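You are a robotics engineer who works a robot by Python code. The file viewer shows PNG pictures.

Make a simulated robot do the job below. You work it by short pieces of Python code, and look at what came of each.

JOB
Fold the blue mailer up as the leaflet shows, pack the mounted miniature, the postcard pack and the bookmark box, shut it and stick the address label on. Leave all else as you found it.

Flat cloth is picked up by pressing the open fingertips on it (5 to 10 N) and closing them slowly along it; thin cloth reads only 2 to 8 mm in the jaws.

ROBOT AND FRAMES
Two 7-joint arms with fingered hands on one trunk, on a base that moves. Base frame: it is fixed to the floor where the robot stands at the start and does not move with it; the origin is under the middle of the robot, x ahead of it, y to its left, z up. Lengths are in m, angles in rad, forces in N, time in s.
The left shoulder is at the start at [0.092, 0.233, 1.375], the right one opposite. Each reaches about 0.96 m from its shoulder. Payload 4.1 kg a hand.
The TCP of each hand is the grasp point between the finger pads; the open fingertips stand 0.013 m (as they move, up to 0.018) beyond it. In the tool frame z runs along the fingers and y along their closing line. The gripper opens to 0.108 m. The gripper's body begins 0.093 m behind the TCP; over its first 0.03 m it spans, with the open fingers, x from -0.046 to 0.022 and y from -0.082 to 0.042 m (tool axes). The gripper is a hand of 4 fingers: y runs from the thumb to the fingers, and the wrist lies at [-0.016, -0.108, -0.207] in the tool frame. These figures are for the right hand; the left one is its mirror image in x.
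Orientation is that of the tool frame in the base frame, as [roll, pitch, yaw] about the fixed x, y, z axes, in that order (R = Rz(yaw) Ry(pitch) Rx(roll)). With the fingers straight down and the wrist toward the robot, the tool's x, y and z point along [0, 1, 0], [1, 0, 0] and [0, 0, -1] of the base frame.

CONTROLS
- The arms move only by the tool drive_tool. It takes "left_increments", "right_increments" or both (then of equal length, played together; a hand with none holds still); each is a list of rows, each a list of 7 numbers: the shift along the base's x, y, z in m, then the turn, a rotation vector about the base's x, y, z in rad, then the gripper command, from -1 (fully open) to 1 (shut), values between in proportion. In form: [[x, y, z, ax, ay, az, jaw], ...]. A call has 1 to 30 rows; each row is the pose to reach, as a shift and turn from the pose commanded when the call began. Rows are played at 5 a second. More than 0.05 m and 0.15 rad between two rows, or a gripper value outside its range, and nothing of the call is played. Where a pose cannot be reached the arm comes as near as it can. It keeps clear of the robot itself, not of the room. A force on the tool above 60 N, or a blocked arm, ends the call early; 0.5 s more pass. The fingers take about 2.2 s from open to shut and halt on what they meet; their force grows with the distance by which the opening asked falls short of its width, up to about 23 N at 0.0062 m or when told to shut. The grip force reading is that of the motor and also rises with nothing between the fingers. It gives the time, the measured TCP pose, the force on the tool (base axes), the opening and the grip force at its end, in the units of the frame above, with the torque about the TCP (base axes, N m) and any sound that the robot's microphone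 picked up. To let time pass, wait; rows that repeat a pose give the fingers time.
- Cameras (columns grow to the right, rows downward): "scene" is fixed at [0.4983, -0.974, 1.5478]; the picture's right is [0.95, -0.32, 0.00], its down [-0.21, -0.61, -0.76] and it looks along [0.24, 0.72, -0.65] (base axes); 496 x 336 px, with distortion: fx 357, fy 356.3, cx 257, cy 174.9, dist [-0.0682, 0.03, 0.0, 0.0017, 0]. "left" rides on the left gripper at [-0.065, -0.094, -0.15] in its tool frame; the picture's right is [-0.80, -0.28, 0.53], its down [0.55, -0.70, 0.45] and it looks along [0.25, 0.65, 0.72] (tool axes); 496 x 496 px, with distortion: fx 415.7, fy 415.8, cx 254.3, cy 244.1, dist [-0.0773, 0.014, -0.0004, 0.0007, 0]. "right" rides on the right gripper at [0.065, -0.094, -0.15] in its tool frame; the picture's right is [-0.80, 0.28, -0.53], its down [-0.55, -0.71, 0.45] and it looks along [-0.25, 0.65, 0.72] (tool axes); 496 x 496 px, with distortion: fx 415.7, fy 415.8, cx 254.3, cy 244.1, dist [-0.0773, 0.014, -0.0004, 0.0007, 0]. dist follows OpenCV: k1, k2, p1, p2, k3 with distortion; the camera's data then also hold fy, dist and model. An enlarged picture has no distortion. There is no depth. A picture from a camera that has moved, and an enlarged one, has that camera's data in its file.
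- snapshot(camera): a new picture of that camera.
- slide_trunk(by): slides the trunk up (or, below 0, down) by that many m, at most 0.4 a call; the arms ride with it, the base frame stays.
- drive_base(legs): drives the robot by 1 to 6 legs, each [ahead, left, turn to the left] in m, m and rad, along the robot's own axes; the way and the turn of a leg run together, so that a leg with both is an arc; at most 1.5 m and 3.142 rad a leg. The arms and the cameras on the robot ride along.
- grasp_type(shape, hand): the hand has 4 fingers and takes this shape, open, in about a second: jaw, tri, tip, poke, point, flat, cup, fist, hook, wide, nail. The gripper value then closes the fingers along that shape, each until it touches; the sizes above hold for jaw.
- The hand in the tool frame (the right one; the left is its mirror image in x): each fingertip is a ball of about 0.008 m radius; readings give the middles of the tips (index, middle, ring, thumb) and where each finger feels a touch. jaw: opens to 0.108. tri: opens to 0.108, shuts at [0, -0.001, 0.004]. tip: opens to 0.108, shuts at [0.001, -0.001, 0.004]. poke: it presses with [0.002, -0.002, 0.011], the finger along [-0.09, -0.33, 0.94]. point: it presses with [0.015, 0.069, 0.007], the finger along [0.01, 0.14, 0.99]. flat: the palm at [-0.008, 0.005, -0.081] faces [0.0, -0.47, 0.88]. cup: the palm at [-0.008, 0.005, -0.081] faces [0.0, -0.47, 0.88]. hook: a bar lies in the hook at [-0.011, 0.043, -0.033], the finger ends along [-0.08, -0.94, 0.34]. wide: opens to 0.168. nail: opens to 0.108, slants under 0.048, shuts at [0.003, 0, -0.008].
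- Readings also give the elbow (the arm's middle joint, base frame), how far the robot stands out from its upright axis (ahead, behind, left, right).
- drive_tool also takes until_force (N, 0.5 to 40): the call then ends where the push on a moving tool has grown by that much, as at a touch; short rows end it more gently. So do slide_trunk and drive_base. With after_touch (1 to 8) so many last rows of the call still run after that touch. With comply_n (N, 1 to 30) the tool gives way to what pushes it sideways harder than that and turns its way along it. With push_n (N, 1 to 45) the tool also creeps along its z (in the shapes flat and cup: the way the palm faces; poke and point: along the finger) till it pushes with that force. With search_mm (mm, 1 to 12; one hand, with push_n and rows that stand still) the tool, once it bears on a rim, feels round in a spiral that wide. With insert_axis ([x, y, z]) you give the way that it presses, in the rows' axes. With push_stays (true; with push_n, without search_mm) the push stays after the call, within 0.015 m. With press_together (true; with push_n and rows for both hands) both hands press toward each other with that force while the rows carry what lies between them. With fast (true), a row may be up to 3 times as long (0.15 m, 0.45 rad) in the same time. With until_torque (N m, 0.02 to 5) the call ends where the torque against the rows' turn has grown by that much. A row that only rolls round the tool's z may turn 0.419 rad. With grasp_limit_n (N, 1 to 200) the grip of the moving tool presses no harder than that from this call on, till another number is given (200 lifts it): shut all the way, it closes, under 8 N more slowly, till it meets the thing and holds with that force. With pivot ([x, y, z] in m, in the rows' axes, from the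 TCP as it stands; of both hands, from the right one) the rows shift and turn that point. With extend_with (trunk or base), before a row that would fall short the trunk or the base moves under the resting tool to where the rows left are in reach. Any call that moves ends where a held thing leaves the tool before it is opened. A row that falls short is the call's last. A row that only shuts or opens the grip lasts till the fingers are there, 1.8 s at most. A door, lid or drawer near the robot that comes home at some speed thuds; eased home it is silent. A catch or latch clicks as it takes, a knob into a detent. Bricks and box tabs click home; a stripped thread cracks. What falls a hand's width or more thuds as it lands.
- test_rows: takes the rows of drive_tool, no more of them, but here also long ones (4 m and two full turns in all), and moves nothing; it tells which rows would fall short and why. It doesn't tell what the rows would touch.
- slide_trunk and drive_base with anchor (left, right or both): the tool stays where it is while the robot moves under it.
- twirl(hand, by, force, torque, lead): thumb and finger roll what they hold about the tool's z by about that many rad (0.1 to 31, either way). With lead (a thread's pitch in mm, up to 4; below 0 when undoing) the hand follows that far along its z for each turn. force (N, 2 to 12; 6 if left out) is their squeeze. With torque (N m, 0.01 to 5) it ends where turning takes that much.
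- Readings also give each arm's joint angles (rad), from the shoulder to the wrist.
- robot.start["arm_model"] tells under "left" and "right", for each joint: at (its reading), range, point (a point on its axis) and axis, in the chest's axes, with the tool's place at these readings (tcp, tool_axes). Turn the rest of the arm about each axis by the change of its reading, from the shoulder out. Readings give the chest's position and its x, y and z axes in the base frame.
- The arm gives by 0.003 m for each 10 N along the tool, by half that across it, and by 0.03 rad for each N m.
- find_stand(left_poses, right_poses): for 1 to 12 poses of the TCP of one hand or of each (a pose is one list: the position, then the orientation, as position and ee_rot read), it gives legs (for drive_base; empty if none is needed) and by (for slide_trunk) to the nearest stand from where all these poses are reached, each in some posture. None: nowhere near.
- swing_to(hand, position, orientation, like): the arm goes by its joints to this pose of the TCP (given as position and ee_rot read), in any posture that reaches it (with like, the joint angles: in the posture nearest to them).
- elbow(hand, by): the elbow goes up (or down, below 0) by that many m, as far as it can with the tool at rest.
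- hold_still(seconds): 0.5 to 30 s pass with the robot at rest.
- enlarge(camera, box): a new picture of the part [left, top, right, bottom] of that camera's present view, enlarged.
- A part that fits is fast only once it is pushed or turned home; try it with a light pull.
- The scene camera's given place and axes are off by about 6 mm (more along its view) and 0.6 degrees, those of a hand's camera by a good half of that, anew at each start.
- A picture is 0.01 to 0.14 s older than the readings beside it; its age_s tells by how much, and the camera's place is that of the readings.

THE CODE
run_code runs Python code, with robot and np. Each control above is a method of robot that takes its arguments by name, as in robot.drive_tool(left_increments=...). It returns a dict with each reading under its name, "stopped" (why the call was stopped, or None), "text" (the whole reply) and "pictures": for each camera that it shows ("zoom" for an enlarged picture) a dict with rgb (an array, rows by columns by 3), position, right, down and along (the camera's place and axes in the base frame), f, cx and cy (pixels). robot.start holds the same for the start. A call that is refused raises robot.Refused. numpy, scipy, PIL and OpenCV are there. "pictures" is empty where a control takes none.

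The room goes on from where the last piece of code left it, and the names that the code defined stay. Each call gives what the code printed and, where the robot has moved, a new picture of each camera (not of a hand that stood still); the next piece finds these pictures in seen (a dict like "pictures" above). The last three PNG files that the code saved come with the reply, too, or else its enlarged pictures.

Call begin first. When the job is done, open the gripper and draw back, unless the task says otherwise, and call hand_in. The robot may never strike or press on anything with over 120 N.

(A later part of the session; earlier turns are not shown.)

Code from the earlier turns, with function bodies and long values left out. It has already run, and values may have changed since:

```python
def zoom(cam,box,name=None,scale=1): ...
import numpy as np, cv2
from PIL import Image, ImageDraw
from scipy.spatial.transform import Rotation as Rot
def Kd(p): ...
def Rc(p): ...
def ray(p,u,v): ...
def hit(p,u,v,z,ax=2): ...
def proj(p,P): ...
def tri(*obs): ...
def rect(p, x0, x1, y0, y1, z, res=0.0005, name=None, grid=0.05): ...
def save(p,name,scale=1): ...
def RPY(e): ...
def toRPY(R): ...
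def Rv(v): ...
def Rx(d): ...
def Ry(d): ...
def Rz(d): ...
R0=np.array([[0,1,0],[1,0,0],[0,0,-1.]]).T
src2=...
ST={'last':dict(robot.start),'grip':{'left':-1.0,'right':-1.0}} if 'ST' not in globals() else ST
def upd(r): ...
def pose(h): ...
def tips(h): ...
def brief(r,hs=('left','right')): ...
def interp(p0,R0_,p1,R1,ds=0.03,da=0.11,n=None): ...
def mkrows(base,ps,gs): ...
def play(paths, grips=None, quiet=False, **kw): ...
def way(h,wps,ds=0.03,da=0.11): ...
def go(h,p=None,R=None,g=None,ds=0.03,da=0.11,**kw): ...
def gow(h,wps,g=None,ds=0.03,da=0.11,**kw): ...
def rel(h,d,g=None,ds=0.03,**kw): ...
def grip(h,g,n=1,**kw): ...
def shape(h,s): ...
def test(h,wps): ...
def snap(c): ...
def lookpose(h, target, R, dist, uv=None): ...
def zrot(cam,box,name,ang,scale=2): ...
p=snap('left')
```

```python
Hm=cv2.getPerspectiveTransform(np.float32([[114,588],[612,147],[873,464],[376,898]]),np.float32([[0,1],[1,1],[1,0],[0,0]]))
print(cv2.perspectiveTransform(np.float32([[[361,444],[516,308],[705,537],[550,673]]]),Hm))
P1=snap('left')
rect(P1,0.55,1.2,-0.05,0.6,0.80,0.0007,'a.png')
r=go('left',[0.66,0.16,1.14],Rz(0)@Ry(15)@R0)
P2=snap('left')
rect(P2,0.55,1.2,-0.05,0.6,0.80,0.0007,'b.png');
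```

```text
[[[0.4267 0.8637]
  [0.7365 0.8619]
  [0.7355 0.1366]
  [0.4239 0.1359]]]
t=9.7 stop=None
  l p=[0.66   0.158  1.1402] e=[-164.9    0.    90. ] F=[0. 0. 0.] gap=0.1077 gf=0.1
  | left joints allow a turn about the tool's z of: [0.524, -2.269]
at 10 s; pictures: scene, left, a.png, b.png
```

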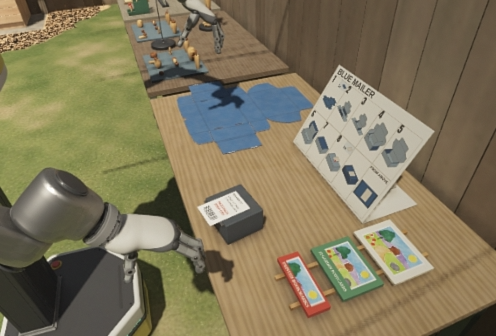

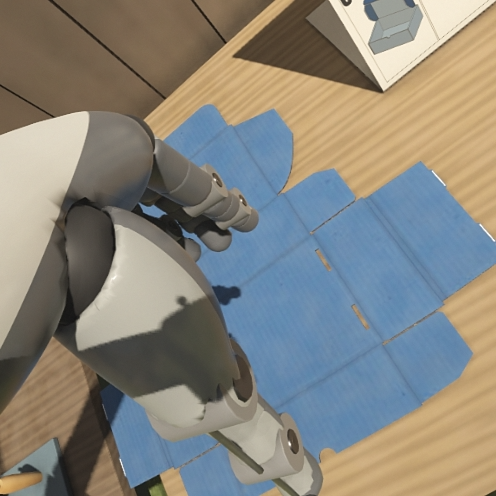

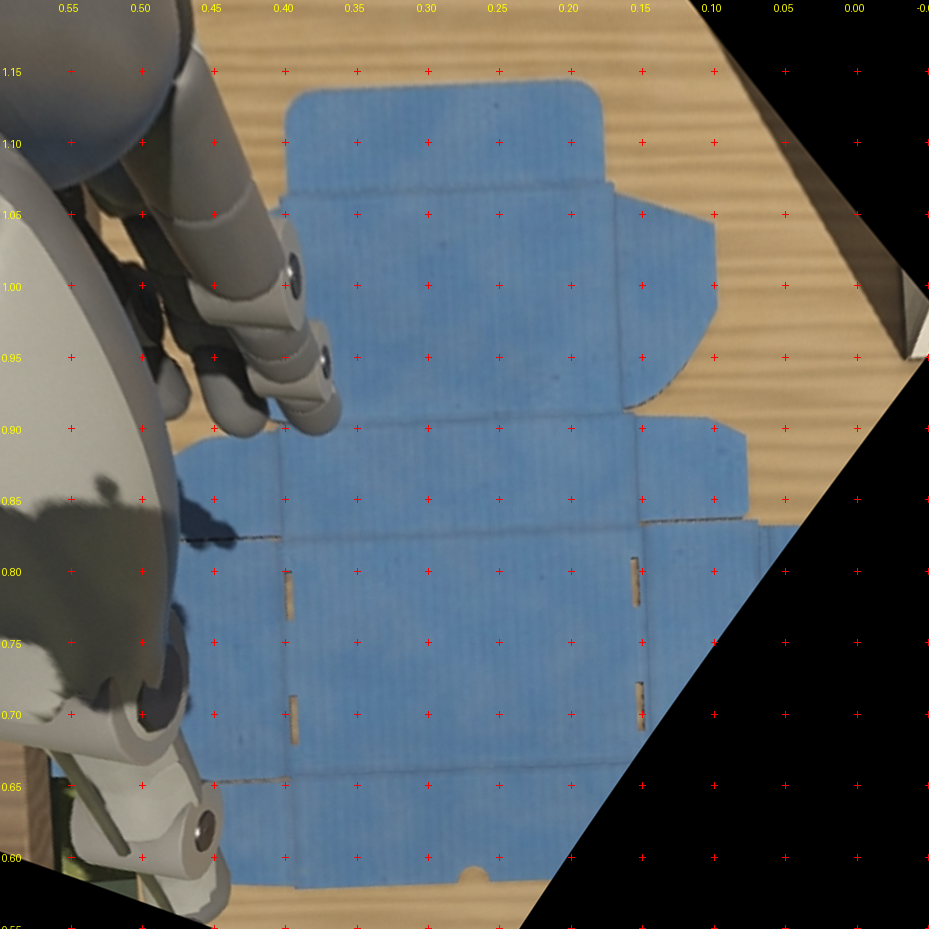

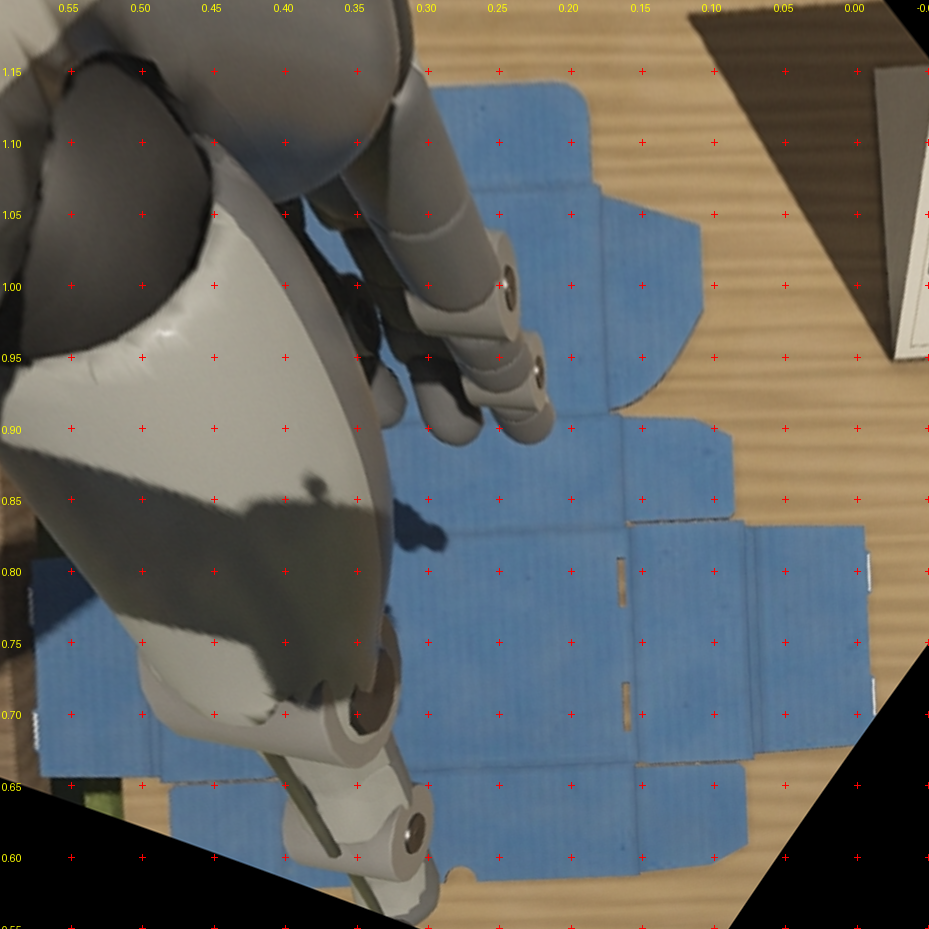

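```python
P2=snap('left'); print(P2['position'],P1['position'])
def matchz(Pa,Pb,box,zs,res=0.0005):
    out=[]
    for z in zs:
        a=cv2.cvtColor(rect(Pa,*box,z,res),cv2.COLOR_RGB2BGR).astype(np.float32); b=cv2.cvtColor(rect(Pb,*box,z,res),cv2.COLOR_RGB2BGR).astype(np.float32)
        a=a[...,0]-a[...,2]; b=b[...,0]-b[...,2]
        s,_=cv2.phaseCorrelate(a,b,cv2.createHanningWindow(a.shape[::-1],cv2.CV_32F))
        out.append((z,round(-s[1]*res,4),round(-s[0]*res,4)))
    return out
print(matchz(P1,P2,(0.76,0.95,0.08,0.2),[0.78,0.80,0.82,0.84]))
```

```text
[0.6085 0.0917 1.309 ] [0.6064 0.2342 1.3122]
[(0.78, -0.0005, 0.0146), (0.8, -0.0013, 0.0099), (0.82, -0.0008, 0.0039), (0.84, -0.0005, -0.0029)]
at 10 s; pictures: none, as the robot has not moved
```

```python
shape('left','poke')
r=go('left',[0.66,-0.06,0.90],R0)
r=go('left',[0.66,-0.06,0.79],R0,ds=0.004,until_force=2.5)
print(tips('left'))
```

```text
left poke [[0.0034, 0.0419, 0.007], [0.0107, -0.0041, -0.0455], [0.027, -0.008, -0.0519], [-0.0087, 0.0291, -0.0131]] None
t=14.2 stop=None
  l p=[ 0.6604 -0.0601  0.9002] e=[-179.6    0.    89.8] F=[-1.1  0.1 -0.6] gap=0.0000 gf=0.1
  | left joints allow a turn about the tool's z of: [0.698, -1.396]
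t=18.4 stop=stopped in row 19 (left hand): the force on the tool changed by as much as was asked; the commanded pose now lies on the row's line, as far along as the tool got
  l p=[ 0.6601 -0.06    0.8327] e=[180.    0.2  89.9] F=[-0.2  0.3  0.7] gap=0.0000 gf=0.1
  | left_touch: [[-0.0054, 0.0043, 0.0121], -, -, -]
  | left joints allow a turn about the tool's z of: [0.698, -1.047]
  | stopped in row 19 (left hand): the force on the tool changed by as much as was asked; the commanded pose now lies on the row's line, as far along as the tool got
[[ 0.661  -0.0632  0.8301]
 [ 0.6553 -0.0503  0.8833]
 [ 0.652  -0.0322  0.8914]
 [ 0.6574 -0.0668  0.8774]]
at 18 s; pictures: scene, left
```

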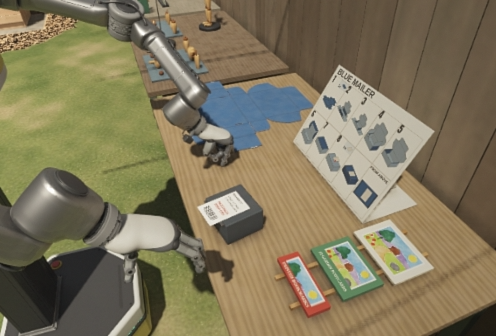

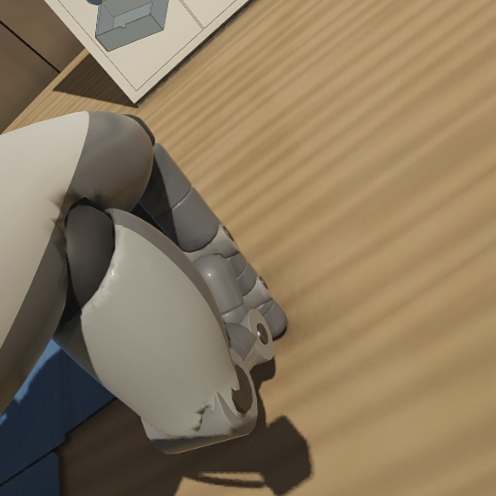

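```python
ZT=0.821
r=go('left',[0.60,0.0,1.05],R0)
shape('left','jaw')
r=play({'left':way('left',[([0.55,0.20,1.10],R0)]),'right':way('right',[([0.45,-0.40,1.10],R0)])})
r=upd(robot.drive_base(legs=[[0.0,0.22,0.0]])); brief(r); print(r['robot x, y, heading'],r['stands out'])
```

```text
t=20.5 stop=None
  l p=[ 0.5979 -0.0001  1.0506] e=[179.8   0.2  89.9] F=[1.1 0.2 0. ] gap=0.0000 gf=0.1
  | left joints allow a turn about the tool's z of: [0.873, -5.061]
left jaw [[-0.0074, 0.0574, 0.005], [0.0109, 0.0586, 0.0051], [0.0286, 0.0543, 0.0012], [0.0071, -0.0587, 0.0015]] None
t=23.6 stop=None
  l p=[0.5508 0.1976 1.0984] e=[180.    0.   90.5] F=[ 0.8 -0.4  0. ] gap=0.1069 gf=0.1
  r p=[ 0.4453 -0.3976  1.0996] e=[-179.7   -0.1   90. ] F=[ 0.2 -0.3 -0.8] gap=0.1078 gf=0.1
  | left joints allow a turn about the tool's z of: [0.698, -5.236]
  | right joints allow a turn about the tool's z of: [0.524, -2.618]
t=25.8 stop=None
  l p=[0.5484 0.422  1.0977] e=[180.    0.   90.6] F=[-0.3  0.5 -0.1] gap=0.1069 gf=0.0
  r p=[ 0.4466 -0.1746  1.1002] e=[179.7   0.1  90.1] F=[-0.5  0.3  0.2] gap=0.1078 gf=0.0
[0.0001, 0.2206, 0.003] [0.631, 0.289, 0.581, 0.667]
at 26 s; pictures: scene, right, left
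```

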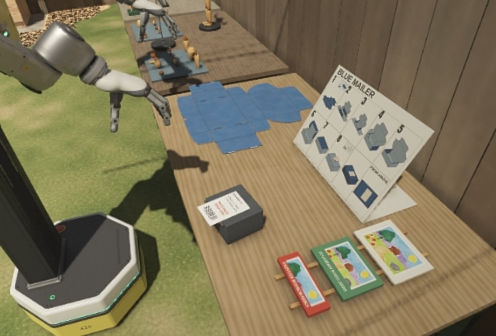

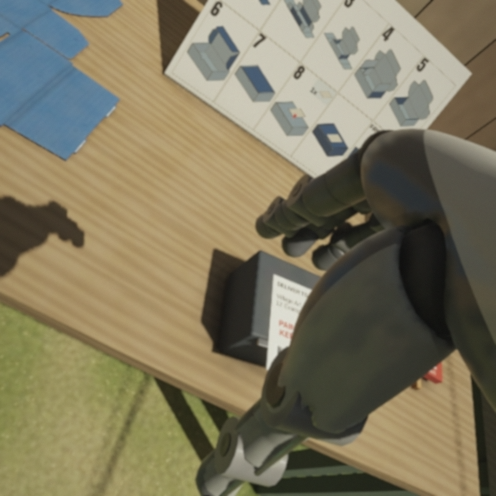

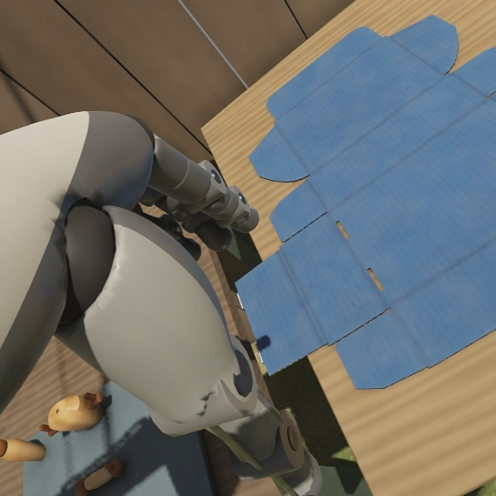

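```python
def still(t=0.5): return upd(robot.hold_still(seconds=t))
V={'left':[P1,P2,snap('left')],'right':[snap('right')],'scene':[]}
V['scene'].append(zoom('scene',[165,60,325,170]))
for (pl,Rl),(pr,Rr) in [
   (([0.62,0.42,1.10],Rz(-25)@Ry(10)@R0),([0.58,0.05,1.12],Rz(0)@Ry(8)@R0)),
   (([0.72,0.42,1.02],Rz(-40)@Ry(15)@R0),([0.68,0.08,1.05],Rz(30)@Ry(12)@R0)),
   (([0.62,0.33,1.00],Rz(15)@Ry(10)@R0),([0.62,0.02,1.0],Rz(10)@Ry(5)@R0)),
   (([0.60,0.50,1.10],Rz(0)@Ry(10)@R0),([0.66,0.20,1.08],Rz(-10)@Ry(15)@R0))]:
    r=play({'left':way('left',[(pl,Rl)]),'right':way('right',[(pr,Rr)])},quiet=True); print(r['stopped'])
    still(0.6)
    V['left'].append(snap('left')); V['right'].append(snap('right'))
Image.fromarray(np.vstack([np.hstack([p['rgb'] for p in V['left'][3:]]),np.hstack([p['rgb'] for p in V['right'][1:]])])).save('a.png')
```

```text
None
None
None
None
at 34 s; pictures: scene, right, left, a.png
```

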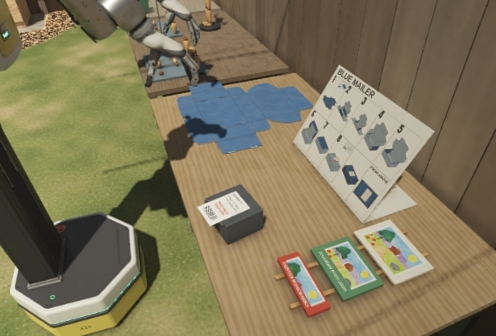

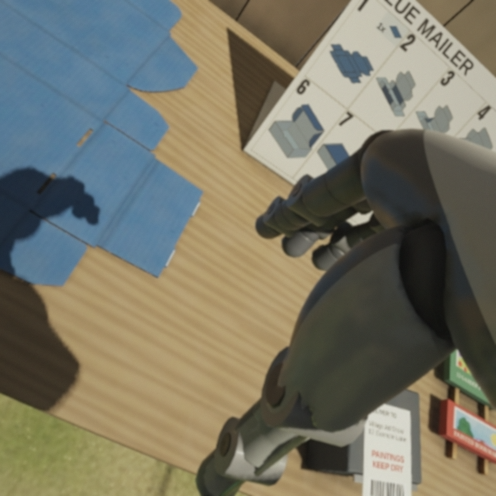

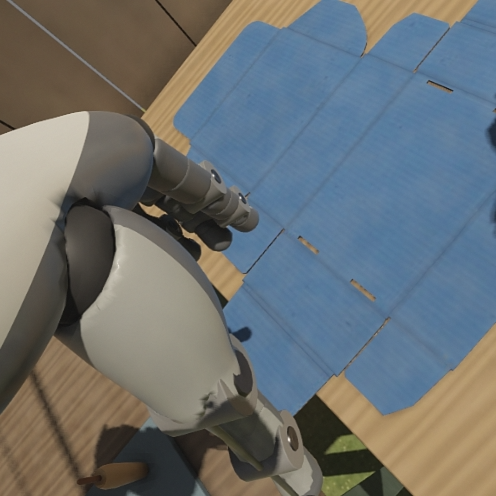

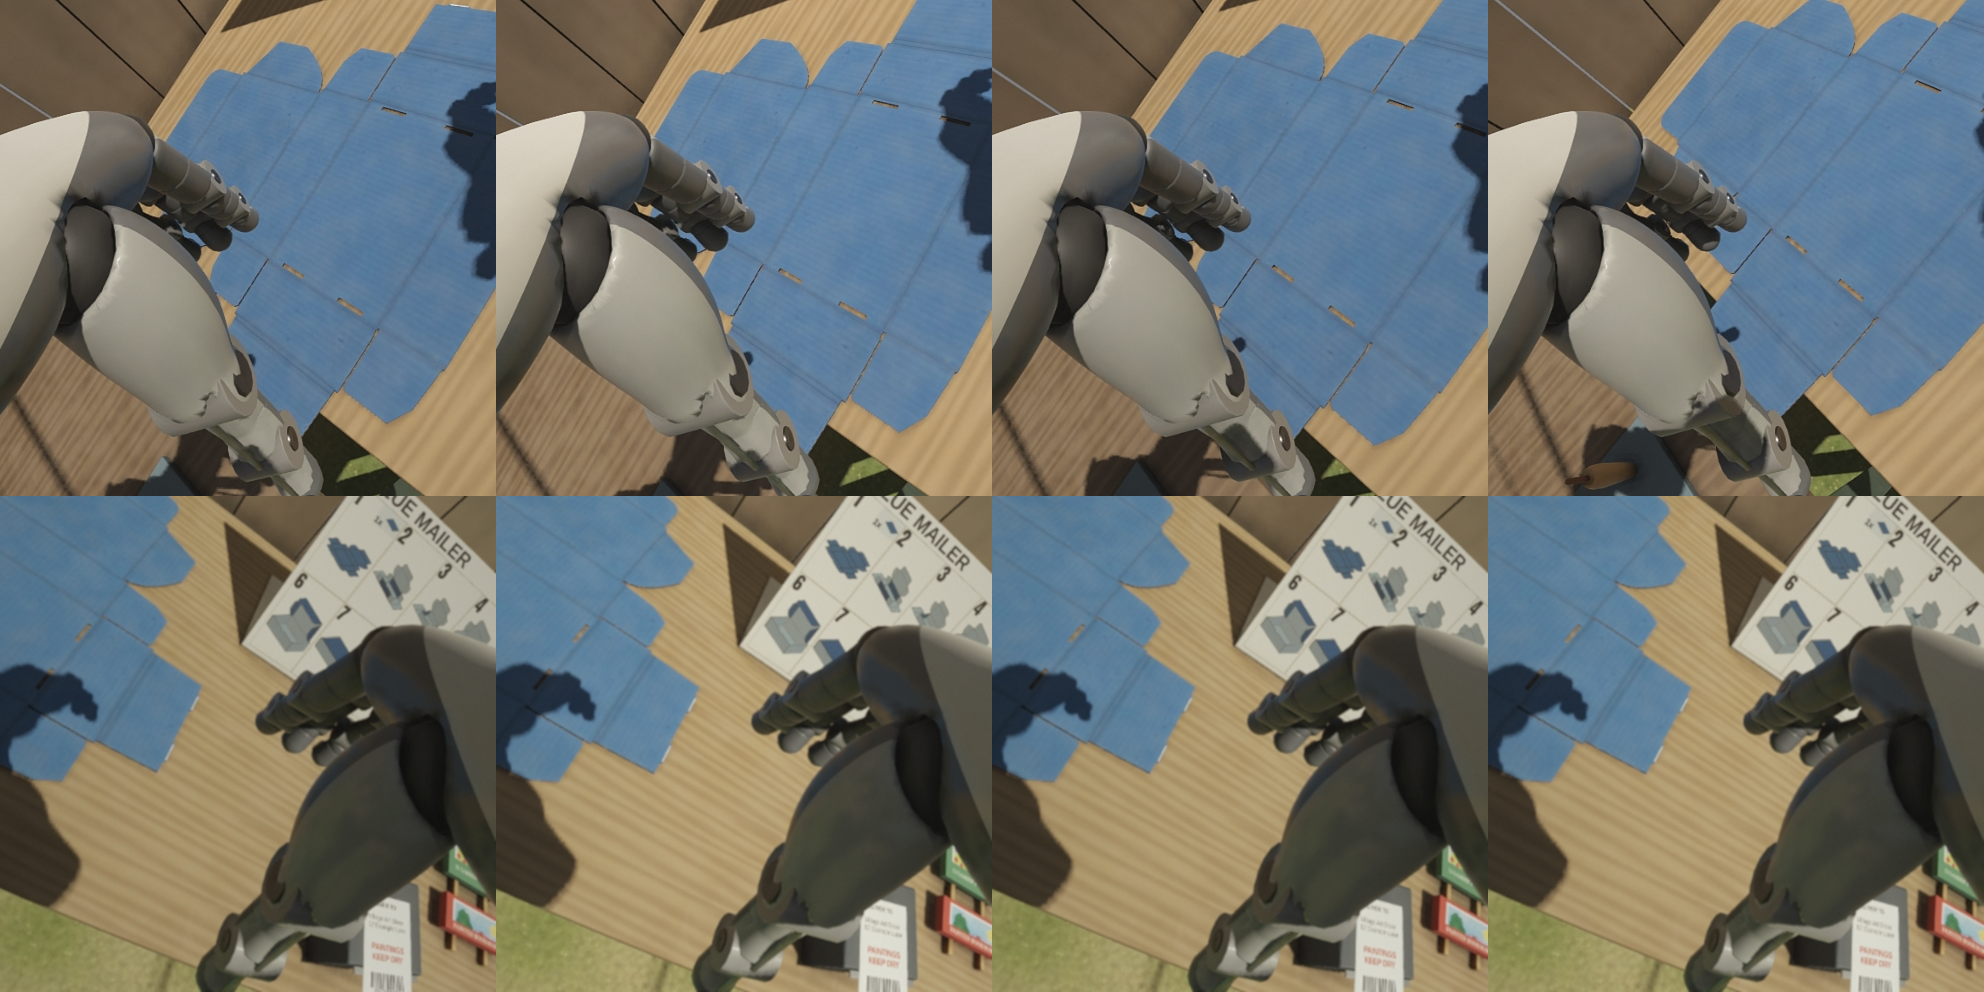

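```python
print(r['text'])
print(ST['last']['text'])
```

```text
t: 32.9
left_position: [0.6267, 0.4293, 1.0799]
left_ee_rot: [-2.955, -0.002, 1.286]
left_force: [0.4, -0.5, 0.8]
left_torque: [0.0, 0.02, 0.02]
left_finger_gap: 0.1069
left_finger_force: 0.1
left_shape: jaw
left_fingertips: [[-0.0084, 0.0617, 0.0046], [0.0096, 0.0618, 0.0043], [0.0269, 0.0616, 0.0004], [0.0066, -0.0613, 0.0023]]
left_joint angles: [1.562, 1.112, -1.731, 1.684, -1.712, 0.801, -2.429]
left_elbow: [0.3762, 0.7016, 1.4461]
right_position: [0.5442, -0.0092, 1.116]
right_ee_rot: [-3.043, 0.002, 1.576]
right_force: [0.0, -0.3, -0.1]
right_torque: [0.03, 0.0, -0.03]
right_finger_gap: 0.1078
right_finger_force: 0.0
right_shape: jaw
right_fingertips: [[0.0098, 0.0615, 0.0044], [-0.0095, 0.0617, 0.0028], [-0.0279, 0.0617, -0.0001], [-0.0068, -0.0612, 0.0023]]
right_joint angles: [-1.152, 2.559, 0.81, 2.288, 0.805, -0.775, 1.831]
right_elbow: [0.2974, -0.2577, 1.5357]
right hand out of reach, approached as far as the arm can: row 1 (row 1: joint 1, 2 at its end (1 is at the shoulder); short by 0.027 m and 0.017 rad)
left joints allow a turn about the tool's z of: [0.175, -5.934]
right joints allow a turn about the tool's z of: [0.0, -0.698]
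trunk travel left (down, up): [-0.862, 0.078]
robot x, y, heading: [0.0001, 0.2204, 0.003]
stands out: [0.716, 0.289, 0.565, 0.559]
chest position: [0.0047, 0.2214, 1.3554]
chest axes: [[1.0, 0.0013, -0.0038], [-0.0013, 1.0, -0.0001], [0.0038, 0.0001, 1.0]]
t: 33.5
left_position: [0.627, 0.4291, 1.0797]
left_ee_rot: [-2.955, -0.002, 1.286]
left_force: [0.1, 0.1, 0.8]
left_mean force: [-0.29, 0.06, -0.16]
left_torque: [0.0, 0.0, 0.03]
left_finger_gap: 0.1069
left_finger_force: 0.1
left_shape: jaw
left_fingertips: [[-0.0084, 0.0617, 0.0046], [0.0096, 0.0618, 0.0043], [0.0269, 0.0616, 0.0004], [0.0066, -0.0613, 0.0023]]
left_joint angles: [1.562, 1.112, -1.731, 1.682, -1.712, 0.801, -2.429]
left_elbow: [0.3762, 0.7016, 1.4461]
right_position: [0.5444, -0.0093, 1.1157]
right_ee_rot: [-3.041, 0.002, 1.576]
right_force: [0.2, 0.2, -0.6]
right_mean force: [0.06, -0.19, 0.21]
right_torque: [0.01, 0.02, -0.03]
right_finger_gap: 0.1078
right_finger_force: 0.1
right_shape: jaw
right_fingertips: [[0.0098, 0.0615, 0.0044], [-0.0095, 0.0617, 0.0028], [-0.0279, 0.0617, -0.0001], [-0.0068, -0.0612, 0.0023]]
right_joint angles: [-1.152, 2.559, 0.81, 2.288, 0.805, -0.775, 1.831]
right_elbow: [0.2964, -0.2567, 1.5319]
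trunk travel left (down, up): [-0.862, 0.078]
robot x, y, heading: [0.0001, 0.2204, 0.003]
stands out: [0.716, 0.289, 0.564, 0.56]
chest position: [0.005, 0.2213, 1.3554]
chest axes: [[1.0, 0.0013, -0.004], [-0.0013, 1.0, 0.0], [0.004, 0.0, 1.0]]
at 34 s; pictures: none, as the robot has not moved
```

```python
src3 = r'''
from scipy.optimize import least_squares
AM=robot.start['arm_model']
AMn={h:{k:np.array(v,float) for k,v in AM[h].items()} for h in AM}
def _rot(a,t):
    x,y,z=a; c,s=np.cos(t),np.sin(t); C=1-c
    return np.array([[c+x*x*C,x*y*C-z*s,x*z*C+y*s],[y*x*C+z*s,c+y*y*C,y*z*C-x*s],[z*x*C-y*s,z*y*C+x*s,c+z*z*C]])
for h in AMn: AMn[h]['axis']/=np.linalg.norm(AMn[h]['axis'],axis=1)[:,None]
def chest():
    L=ST['last']; return np.array(L['chest position'],float),np.array(L['chest axes'],float).T
def fk(h,q,ch=None,full=False):
    m=AMn[h]; c,C=ch or chest(); R=C.copy(); t=c.copy(); pts=[]; axs=[]
    for i in range(7):
        pts.append(R@m['point'][i]+t); axs.append(R@m['axis'][i])
        Ri=_rot(m['axis'][i],q[i]-m['at'][i]); t=t+R@(m['point'][i]-Ri@m['point'][i]); R=R@Ri
    p=R@m['tcp']+t; Rt=R@m['tool_axes'].T
    return (p,Rt,np.array(pts),np.array(axs)) if full else (p,Rt)
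def qnow(h): return np.array(ST['last'][h+'_joint angles'],float)
def ik1(h,p,R,q0,ch=None,wmid=0.02,it=80,margin=0.03):
    m=AMn[h]; lo=m['range'][:,0]+margin; hi=m['range'][:,1]-margin; mid=(lo+hi)/2; half=(hi-lo)/2
    q=np.clip(np.array(q0,float),lo,hi); ch=ch or chest()
    for k in range(it):
        pp,RR,pts,axs=fk(h,q,ch,True)
        e=np.r_[p-pp,0.3*Rot.from_matrix(R@RR.T).as_rotvec()]
        J=np.vstack([np.cross(axs,pp-pts).T,0.3*axs.T])
        Ji=J.T@np.linalg.inv(J@J.T+1e-4*np.eye(6))
        u=(q-mid)/half
        dq=Ji@e+(np.eye(7)-Ji@J)@(-wmid*8*u**5/half if k<it-8 else 0*u)
        s=np.abs(dq).max()
        if s>0.25: dq*=0.25/s
        q=np.clip(q+dq,lo,hi)
    pp,RR=fk(h,q,ch)
    err=np.linalg.norm(p-pp)+0.3*np.linalg.norm(Rot.from_matrix(R@RR.T).as_rotvec())
    return q,err
def marg(h,q):
    m=AMn[h]['range']; return np.minimum(q-m[:,0],m[:,1]-q)
def iks(h,p,R,ch=None,n=14,seed=0,show=True):
    rng=np.random.default_rng(seed); m=AMn[h]['range']; out=[]
    for k in range(n):
        q0=qnow(h) if k==0 else m[:,0]+(m[:,1]-m[:,0])*rng.uniform(0.15,0.85,7)
        q,e=ik1(h,np.array(p,float),R,q0,ch,wmid=0.06,it=120)
        if e<0.003 and not any(np.abs(q-o).max()<0.35 for o in out): out.append(q)
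    out.sort(key=lambda q:-marg(h,q).min())
    if show:
        for q in out:
            pts=fk(h,q,ch,True)[2]; print(np.round(q,2),'margin %.2f'%marg(h,q).min(),'elbow',np.round(pts[3],2),'wrist',np.round(pts[5],2))
        if not out: print('no ik')
    return out
'''
open('/workdir/h3.py','w').write(src3); exec(src3)
for h in ('left','right'):
    p,R=fk(h,qnow(h)); print(p,pose(h)[0],toRPY(R),ST['last'][h+'_ee_rot'])
iks('right',[0.62,0.1,1.0],R0); print(); iks('left',[0.62,0.4,1.0],R0);
print(); iks('right',[0.75,0.2,0.85],R0);print(); iks('right',[0.75,0.2,0.85],Rz(90)@R0);
```

```text
[0.6226 0.4309 1.0815] [0.627  0.4291 1.0797] [-2.9597  0.0004  1.2883] [-2.955, -0.002, 1.286]
[ 0.5403 -0.0065  1.1178] [ 0.5444 -0.0093  1.1157] [-3.0434  0.0035  1.5775] [-3.041, 0.002, 1.576]
[ 1.4   0.86 -1.6   1.79 -2.34  1.06 -1.61] margin 0.52 elbow [ 0.43 -0.2   1.37] wrist [0.51 0.08 1.21]
[ 0.7   0.66 -0.97  2.    0.35 -1.51  1.22] margin 0.50 elbow [ 0.34 -0.2   1.14] wrist [0.51 0.08 1.21]
[ 1.01  0.85 -1.39  2.03  0.47 -1.32  1.58] margin 0.48 elbow [ 0.38 -0.23  1.25] wrist [0.51 0.08 1.21]

[ 1.34  0.98 -1.57  1.82 -2.34  1.01 -1.71] margin 0.52 elbow [0.4  0.69 1.37] wrist [0.51 0.42 1.21]
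[ 0.62  0.73 -0.87  2.03  0.37 -1.47  1.13] margin 0.48 elbow [0.31 0.68 1.13] wrist [0.51 0.42 1.21]
[ 0.89  0.93 -1.26  2.06  0.47 -1.28  1.45] margin 0.46 elbow [0.35 0.71 1.23] wrist [0.51 0.42 1.21]

[ 1.31  0.29 -1.77  0.79 -2.12  0.66 -1.9 ] margin 0.69 elbow [ 0.46 -0.01  1.26] wrist [0.64 0.18 1.06]
[ 0.86  0.23 -1.13  1.04  0.29 -0.99  1.19] margin 0.63 elbow [ 0.39 -0.03  1.12] wrist [0.64 0.18 1.06]

no ik
at 34 s; pictures: none, as the robot has not moved
```

```python
def swing(h,p,R,like=None):
    a=dict(hand=h,position=[float(x) for x in p],orientation=[float(x) for x in toRPY(R)])
    if like is not None: a['like']=[float(x) for x in like]
    r=upd(robot.swing_to(**a)); brief(r,(h,)); print(qnow(h)); return r
sc=snap('scene')
print([hit(sc,u,v,0.3) for u,v in [(137,232),(140,262),(110,215),(12,290),(60,315)]])
r=go('left',[0.60,0.50,1.12],R0)
qs=iks('right',[0.55,-0.10,1.15],R0)
try:
    swing('right',[0.55,-0.10,1.15],R0,[1.4,0.86,-1.6,1.79,-2.34,1.06,-1.61])
except robot.Refused as e: print(e)
```

```text
[array([0.3184, 0.2108, 0.3   ]), array([0.3171, 0.0364, 0.3   ]), array([0.2012, 0.362 , 0.3   ]), array([-0.191 ,  0.0569,  0.3   ]), array([ 0.0046, -0.117 ,  0.3   ])]
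t=34.8 stop=None
  l p=[0.5988 0.5009 1.1204] e=[179.8   0.2  90. ] F=[0.5 0.6 0.2] gap=0.1069 gf=0.0
  | left joints allow a turn about the tool's z of: [0.349, -5.585]
[ 1.12  1.55 -1.11  2.07 -1.98  1.03 -2.18] margin 0.44 elbow [ 0.23 -0.36  1.42] wrist [ 0.44 -0.12  1.36]
[ 2.08 -0.16  2.29  2.07 -1.06 -1.22 -1.62] margin 0.24 elbow [0.41 0.19 1.49] wrist [ 0.44 -0.12  1.36]
[-0.9   2.39  0.46  2.27  0.65 -0.58  1.79] margin 0.17 elbow [ 0.23 -0.29  1.56] wrist [ 0.44 -0.12  1.36]
[-0.91  2.43  0.66  1.94 -1.82  0.53 -1.99] margin 0.14 elbow [ 0.24 -0.28  1.57] wrist [ 0.44 -0.12  1.36]
[ 0.67  1.43 -0.75  2.39  0.85 -1.26  1.21] margin 0.12 elbow [ 0.21 -0.37  1.34] wrist [ 0.44 -0.12  1.36]
t=39.6 stop=None
  r p=[ 0.5498 -0.1005  1.1508] e=[-179.9    0.    90. ] F=[0.  0.4 0.9] gap=0.1078 gf=0.0
[ 1.222  1.562 -1.218  2.093 -1.984  1.011 -2.143]
at 40 s; pictures: scene, right, left
```

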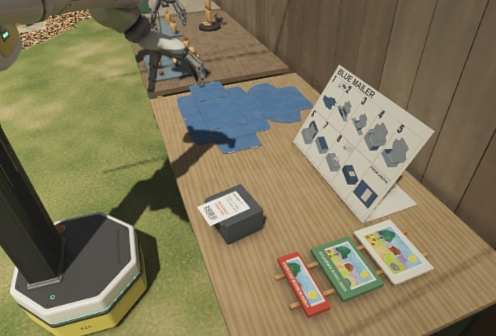

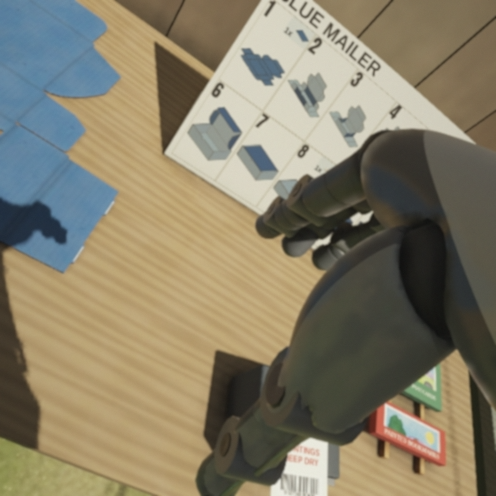

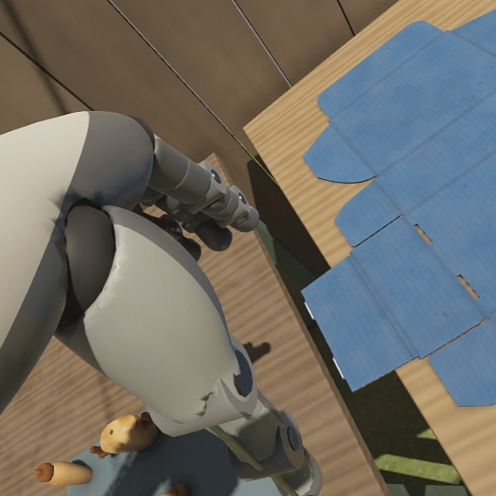

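```python
src2=src2.replace("        if r['stopped']: break\n    if not quiet: brief","        if r['stopped'] or 'out of reach' in r['text']: quiet=False; break\n    if not quiet: brief")
src2=src2.replace("        if l.strip(): s+=","        if 'joints allow a turn' in l: continue\n        if l.strip(): s+=")
open('/workdir/h2.py','w').write(src2); exec(src2)
V['left'].append(snap('left')); V['right'].append(snap('right'))
r=upd(robot.drive_base(legs=[[0.12,0.04,0.0]])); brief(r); print(r['robot x, y, heading'],r['stands out'])
n0={h:len(V[h]) for h in V}
for (pl,Rl),(pr,Rr) in [
   (([0.66,0.42,1.10],Rz(-25)@Ry(10)@R0),([0.62,0.08,1.12],Rz(0)@Ry(8)@R0)),
   (([0.76,0.42,1.02],Rz(-45)@Ry(15)@R0),([0.72,0.10,1.05],Rz(35)@Ry(12)@R0)),
   (([0.64,0.33,1.00],Rz(15)@Ry(10)@R0),([0.64,0.02,1.0],Rz(10)@Ry(5)@R0)),
   (([0.64,0.55,1.10],Rz(-10)@Ry(10)@R0),([0.66,0.25,1.08],Rz(-10)@Ry(15)@R0))]:
    r=play({'left':way('left',[(pl,Rl)]),'right':way('right',[(pr,Rr)])},quiet=True)
    still(0.6)
    V['left'].append(snap('left')); V['right'].append(snap('right'))
Image.fromarray(np.vstack([np.hstack([p['rgb'] for p in V['left'][-4:]]),np.hstack([p['rgb'] for p in V['right'][-4:]])])).resize((1400,700)).save('a.png')
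```

```text
t=40.8 stop=None
  l p=[0.722  0.5425 1.1176] e=[-179.9    0.2   90.2] F=[-0.5 -0.2 -0.1] gap=0.1069 gf=0.0
  r p=[ 0.6752 -0.0563  1.1499] e=[-179.7    0.2   90. ] F=[ 0.6  0.8 -0.4] gap=0.1078 gf=0.0
[0.1208, 0.2635, 0.005] [0.685, 0.289, 0.621, 0.664]
t=46.0 stop=None
  l p=[0.743  0.4213 1.0327] e=[-166.    -0.4   48.6] F=[0.1 0.4 0.3] gap=0.1069 gf=0.0
  r p=[0.7042 0.0976 1.0619] e=[-168.8    0.2  119.3] F=[ 0.  -0.5 -0.4] gap=0.1078 gf=0.0
  | left hand out of reach, approached as far as the arm can: row 5 (row 5: joint 7 at its end (1 is at the shoulder); short by 0.023 m and 0.07 rad)
at 53 s; pictures: scene, right, left, a.png
```

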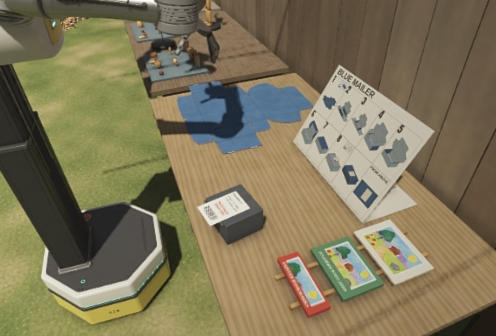

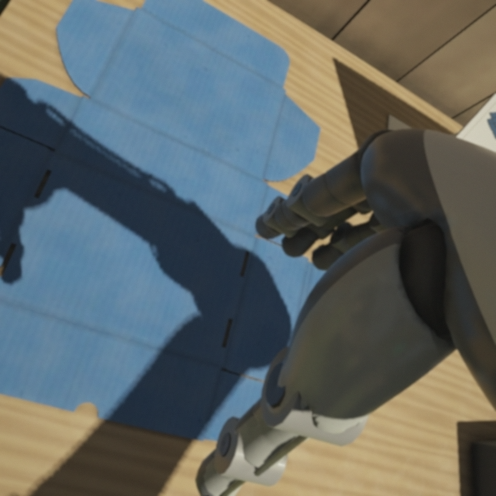

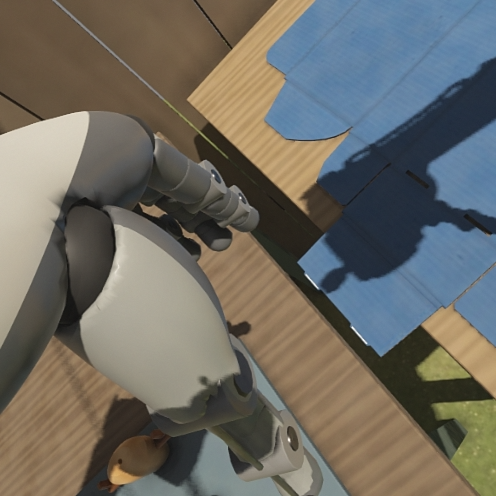

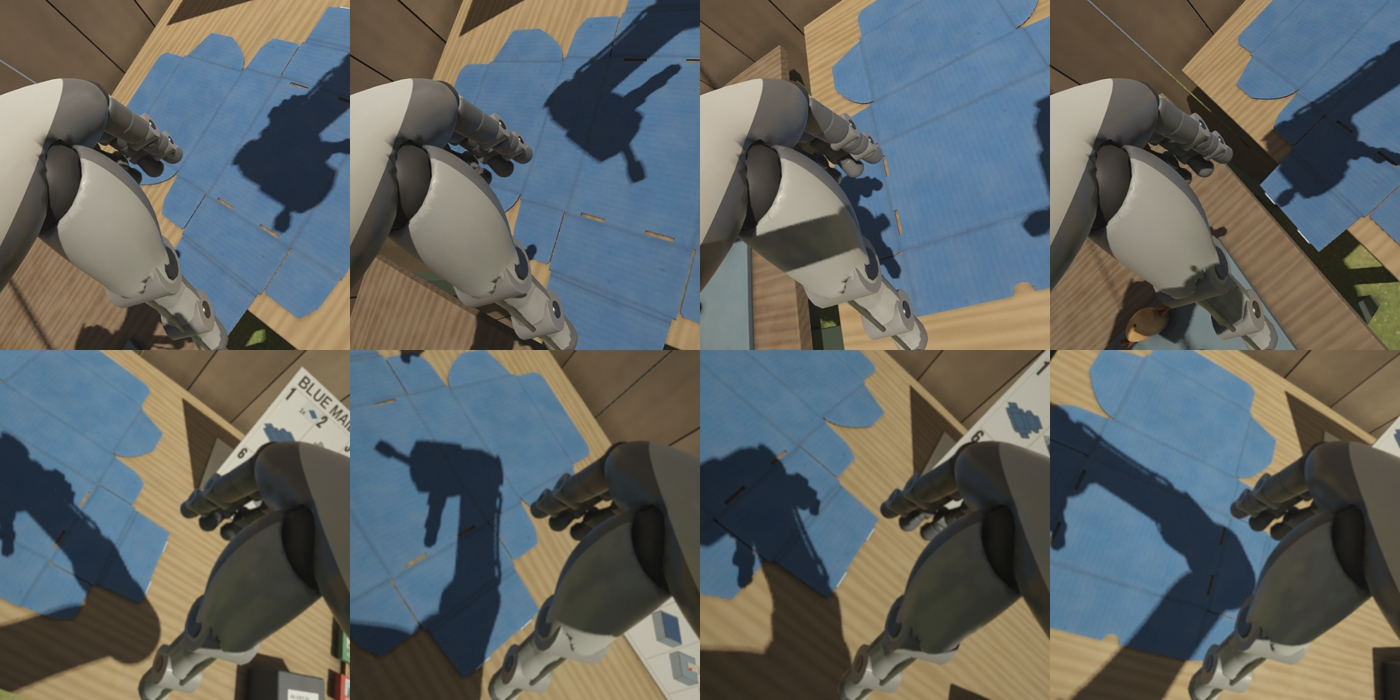

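```python
import pickle; pickle.dump(V,open('/workdir/V.pkl','wb'))
def mosaic(ps,box,z,res,masks):
    acc=[]
    for p,m in zip(ps,masks):
        a=rect(p,*box,z,res).astype(np.float32)
        mm=rect(dict(p,rgb=np.dstack([m]*3).astype(np.uint8)*255),*box,z,res)[...,0]>250
        a[~mm]=np.nan; acc.append(a)
    return np.array(acc)
ML=np.ones((496,496),np.uint8); cv2.fillPoly(ML,[np.array([[0,120],[90,105],[150,115],[165,135],[225,170],[265,210],[255,240],[215,260],[250,350],[270,395],[305,420],[330,496],[225,496],[195,445],[150,445],[60,340],[0,430]])],0)
MR=np.ones((496,496),np.uint8); cv2.fillPoly(MR,[np.array([[496,150],[420,122],[365,130],[350,150],[290,180],[248,225],[262,245],[300,275],[275,350],[250,400],[215,425],[188,496],[260,496],[310,450],[365,445],[450,355],[496,420]])],0)
ps=[V['left'][i] for i in (0,1,2,7,8,9,10,11)]
A=mosaic(ps,(0.55,1.15,-0.03,0.59),0.823,0.0006,[ML]*len(ps))
import warnings; warnings.simplefilter('ignore')
M=np.nan_to_num(np.nanpercentile(A,70,axis=0)).astype(np.uint8)
I=Image.fromarray(M); D=ImageDraw.Draw(I)
for gx in np.arange(0.55,1.151,0.05):
    D.text((2,(1.15-gx)/0.0006-5),'%.2f'%gx,fill=(255,255,0))
    for gy in np.arange(0,0.56,0.05):
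        c=(0.59-gy)/0.0006; rr=(1.15-gx)/0.0006; D.line([c-3,rr,c+3,rr],fill=(255,0,0)); D.line([c,rr-3,c,rr+3],fill=(255,0,0))
for gy in np.arange(0,0.56,0.05): D.text(((0.59-gy)/0.0006-12,2),'%.2f'%gy,fill=(255,255,0))
I.save('a.png')
```

```text
at 53 s; pictures: a.png
```

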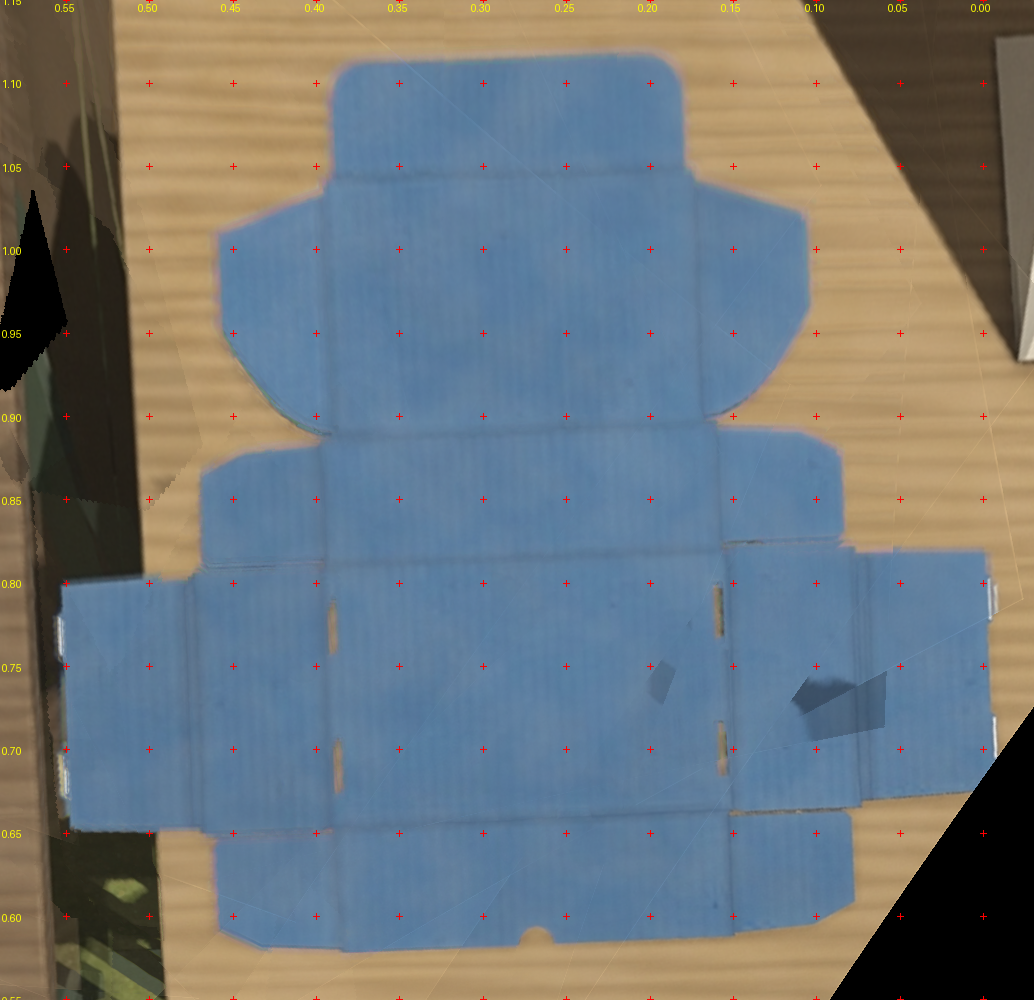

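```python
src4 = r'''
ZT=0.821
BA,BB=0.079,0.120
def Tm(R=np.eye(3),t=(0,0,0)):
    T=np.eye(4);T[:3,:3]=R;T[:3,3]=t;return T
def ap(T,P): P=np.asarray(P,float); return P@T[:3,:3].T+T[:3,3]
# each panel: local u out from the hinge, v along the hinge, w = inner face normal
def hinge(parent,origin,yaw,ang): return parent@Tm(Rz(yaw),origin)@Tm(Ry(-ang))
def rectp(L,w): return [(0,-w),(L,-w),(L,w),(0,w)]
def panels(B):
    a=B['ang']; g=lambda k:a.get(k,0.0)
    F=Tm(Rz(B['yaw']),(B['x'],B['y'],B.get('z',ZT+0.002)))
    P={'floor':(F,[(-BA,-BB),(BA,-BB),(BA,BB),(-BA,BB)])}
    fr=hinge(F,(-BA,0,0),180,g('front')); bk=hinge(F,(BA,0,0),0,g('back'))
    P['front']=(fr,[(0,-.118),(.074,-.118),(.074,-.011),(.067,-.008),(.064,0),(.067,.008),(.074,.011),(.074,.118),(0,.118)])
    P['back']=(bk,rectp(.078,.118))
    lid=hinge(bk,(.078,0,0),0,g('lid')); P['lid']=(lid,rectp(.152,.111))
    P['tuck']=(hinge(lid,(.152,0,0),0,g('tuck')),[(0,-.106),(.05,-.106),(.064,-.100),(.07,-.086),(.07,.086),(.064,.100),(.05,.106),(0,.106)])
    for s,n in ((1,'L'),(-1,'R')):
        ear=[(0,.003),(.073,.003),(.073,.057),(.05,.070),(0,.073)]
        P['eb'+n]=(hinge(bk,(0,s*.118,0),90*s,g('eb'+n)),[(u,-s*v) for u,v in ear])
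        P['ef'+n]=(hinge(fr,(0,-s*.118,0),-90*s,g('ef'+n)),[(u,s*v) for u,v in ear])
        sd=hinge(F,(0,s*BB,0),90*s,g('side'+n)); P['side'+n]=(sd,rectp(.078,.078))
        st=hinge(sd,(.078,0,0),0,g('roll'+n)/2); P['strip'+n]=(st,rectp(.007,.075))
        P['roll'+n]=(hinge(st,(.007,0,0),0,g('roll'+n)/2),rectp(.075,.074))
        wing=[(0,.001),(.012,.004),(.028,.016),(.045,.036),(.064,.069),(.064,.123),(0,.146)]
        P['wing'+n]=(hinge(lid,(0,s*.111,0),90*s,g('wing'+n)),[(u,-s*v) for u,v in wing])
    return P
def poly3(P,k): T,pl=P[k]; return ap(T,[(u,v,0) for u,v in pl])
def BW(B,p): return Rz(B['yaw'])@np.array(p,float)+np.array([B['x'],B['y'],ZT])
def WB(B,p): return (np.array(p,float)-np.array([B['x'],B['y'],ZT]))@Rz(B['yaw'])
CAL={'left':np.zeros(6),'right':np.zeros(6),'scene':np.zeros(6)} if 'CAL' not in globals() else CAL
def cal(p,cam,c=None):
    c=CAL[cam] if c is None else c
    R=Rc(p); R2=R@Rv(c[3:]); q=dict(p)
    q['position']=np.array(p['position'])+R@c[:3]; q['right'],q['down'],q['along']=R2[:,0],R2[:,1],R2[:,2]; q['cam']=cam
    return q
def csnap(cam): return cal(snap(cam),cam)
def czoom(cam,box): return cal(robot.enlarge(camera=cam,box=[float(b) for b in box])['pictures']['zoom'],cam)
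def overlay(p,B=None,name=None,scale=2,pts=None,only=None):
    I=Image.fromarray(p['rgb']); I=I.resize((int(I.width*scale),int(I.height*scale)),Image.BICUBIC); D=ImageDraw.Draw(I)
    if B is not None:
        P=panels(B)
        for k in P:
            if only and k not in only: continue
            Q=poly3(P,k); Q=np.vstack([Q,Q[:1]])
            for a,b in zip(Q[:-1],Q[1:]):
                uv=proj(p,np.linspace(a,b,6))
                if (uv>-2000).all() and (uv<3000).all(): D.line([tuple(x) for x in (uv+0.5)*scale-0.5],fill=(255,255,0),width=1)
    if pts is not None:
        for u,v in (proj(p,np.array(pts).reshape(-1,3))+0.5)*scale-0.5: D.ellipse([u-2,v-2,u+2,v+2],fill=(255,0,0))
    if name: I.save(name)
    return I
'''
open('/workdir/h4.py','w').write(src4); exec(src4)
B={'x':0.7375,'y':0.2735,'yaw':2.5,'ang':{}}
from scipy.ndimage import map_coordinates
def samples(B):
    P=panels(B); out=[]
    edges={'front':[1,6],'tuck':[0,3,6],'rollL':[0,2],'rollR':[0,1,2],'wingL':[3,4,5],'wingR':[3,4,5],'ebL':[1,3],'ebR':[1,3],'efL':[1,3],'efR':[1,3]}
    for k,es in edges.items():
        Q=poly3(P,k); c=Q.mean(0)
        for e in es:
            a,b=Q[e],Q[(e+1)%len(Q)]; L=np.linalg.norm(b-a); t=(b-a)/L; n=np.cross(t,P[k][0][:3,2]); n*=np.sign(n@(a-c))
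            for s in np.arange(0.008,L-0.006,0.008): out.append(np.r_[a+t*s,n])
    return np.array(out)
def findedges(p,Sm,mask,w):
    rgb=p['rgb'].astype(float); bl=(rgb[...,2]-rgb[...,0])/(rgb[...,2]+rgb[...,0]+10); ds=np.arange(-w,w+1e-9,0.0004); res=[]
    for i,s in enumerate(Sm):
        uv=proj(p,s[:3]+ds[:,None]*s[3:])
        if uv.min()<2 or uv[:,0].max()>rgb.shape[1]-3 or uv[:,1].max()>rgb.shape[0]-3: continue
        if mask is not None and not mask[uv[:,1].astype(int),uv[:,0].astype(int)].all(): continue
        v=map_coordinates(bl,uv.T[::-1],order=1)
        if v[0]<0.15 or v[-1]>-0.1: continue
        m=(v[0]+v[-1])/2; j=np.argmax(v<m); f=(v[j-1]-m)/(v[j-1]-v[j]); res.append((i,*(uv[j-1]+f*(uv[j]-uv[j-1]))))
    return np.array(res).reshape(-1,3)
views=[('left',p,ML) for p in V['left']]+[('right',p,MR) for p in V['right']]+[('scene',V['scene'][0],None)]
def unpack(x):
    Bq={'x':x[0],'y':x[1],'yaw':x[2],'ang':{'lid':x[3],'back':x[4]}}
    return Bq,{'left':x[5:11],'right':x[11:17],'scene':x[17:23]}
x=np.r_[0.7375,0.2735,2.5,0,0,np.zeros(18)]
for w in (0.02,0.012,0.007,0.005):
    Bq,C=unpack(x); Sm=samples(Bq); obs=[]
    for cam,p,m in views:
        e=findedges(cal(p,cam,C[cam]),Sm,m,w if cam!='scene' else w*1.5)
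        if len(e):
            K,d=Kd(p); xy=cv2.undistortPoints(e[:,None,1:3].copy(),K,d)[:,0]; obs.append((cam,p,e[:,0].astype(int),np.c_[xy,np.ones(len(xy))]))
    def res(x):
        Bq,C=unpack(x); Sm=samples(Bq); o=[]
        for cam,p,idx,d in obs:
            q=cal(p,cam,C[cam]); rr=d@Rc(q).T; X=q['position']+rr*((Sm[idx,2]-q['position'][2])/rr[:,2])[:,None]
            o.append(((X-Sm[idx,:3])*Sm[idx,3:]).sum(1)/0.002)
        o+= [x[5:8]/0.003,x[8:11]/0.006,x[11:14]/0.003,x[14:17]/0.006,x[17:20]/0.007,x[20:23]/0.011,x[3:5]/3]
        return np.concatenate(o)
    sol=least_squares(res,x,loss='soft_l1',x_scale='jac'); x=sol.x; print(w,len(sol.fun),np.sqrt(np.mean(sol.fun**2))*0.002)
Bq,C=unpack(x); print(Bq,C,[(o[0],len(o[2])) for o in obs])
CAL.update(C); B=Bq
overlay(cal(V['left'][0],'left'),B,'a.png'); overlay(cal(V['scene'][0],'scene'),B,'b.png');overlay(cal(V['right'][-1],'right'),B,'c.png');
```

```text
Traceback (most recent call last):
  File "code20", line 96, in <module>
    sol=least_squares(res,x,loss='soft_l1',x_scale='jac'); x=sol.x; print(w,len(sol.fun),np.sqrt(np.mean(sol.fun**2))*0.002)
  File "code20", line 92, in res
    q=cal(p,cam,C[cam]); rr=d@Rc(q).T; X=q['position']+rr*((Sm[idx,2]-q['position'][2])/rr[:,2])[:,None]
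                                                            ~~^^^^^^^
IndexError: index 177 is out of bounds for axis 0 with size 177
at 53 s; pictures: none, as the robot has not moved
```

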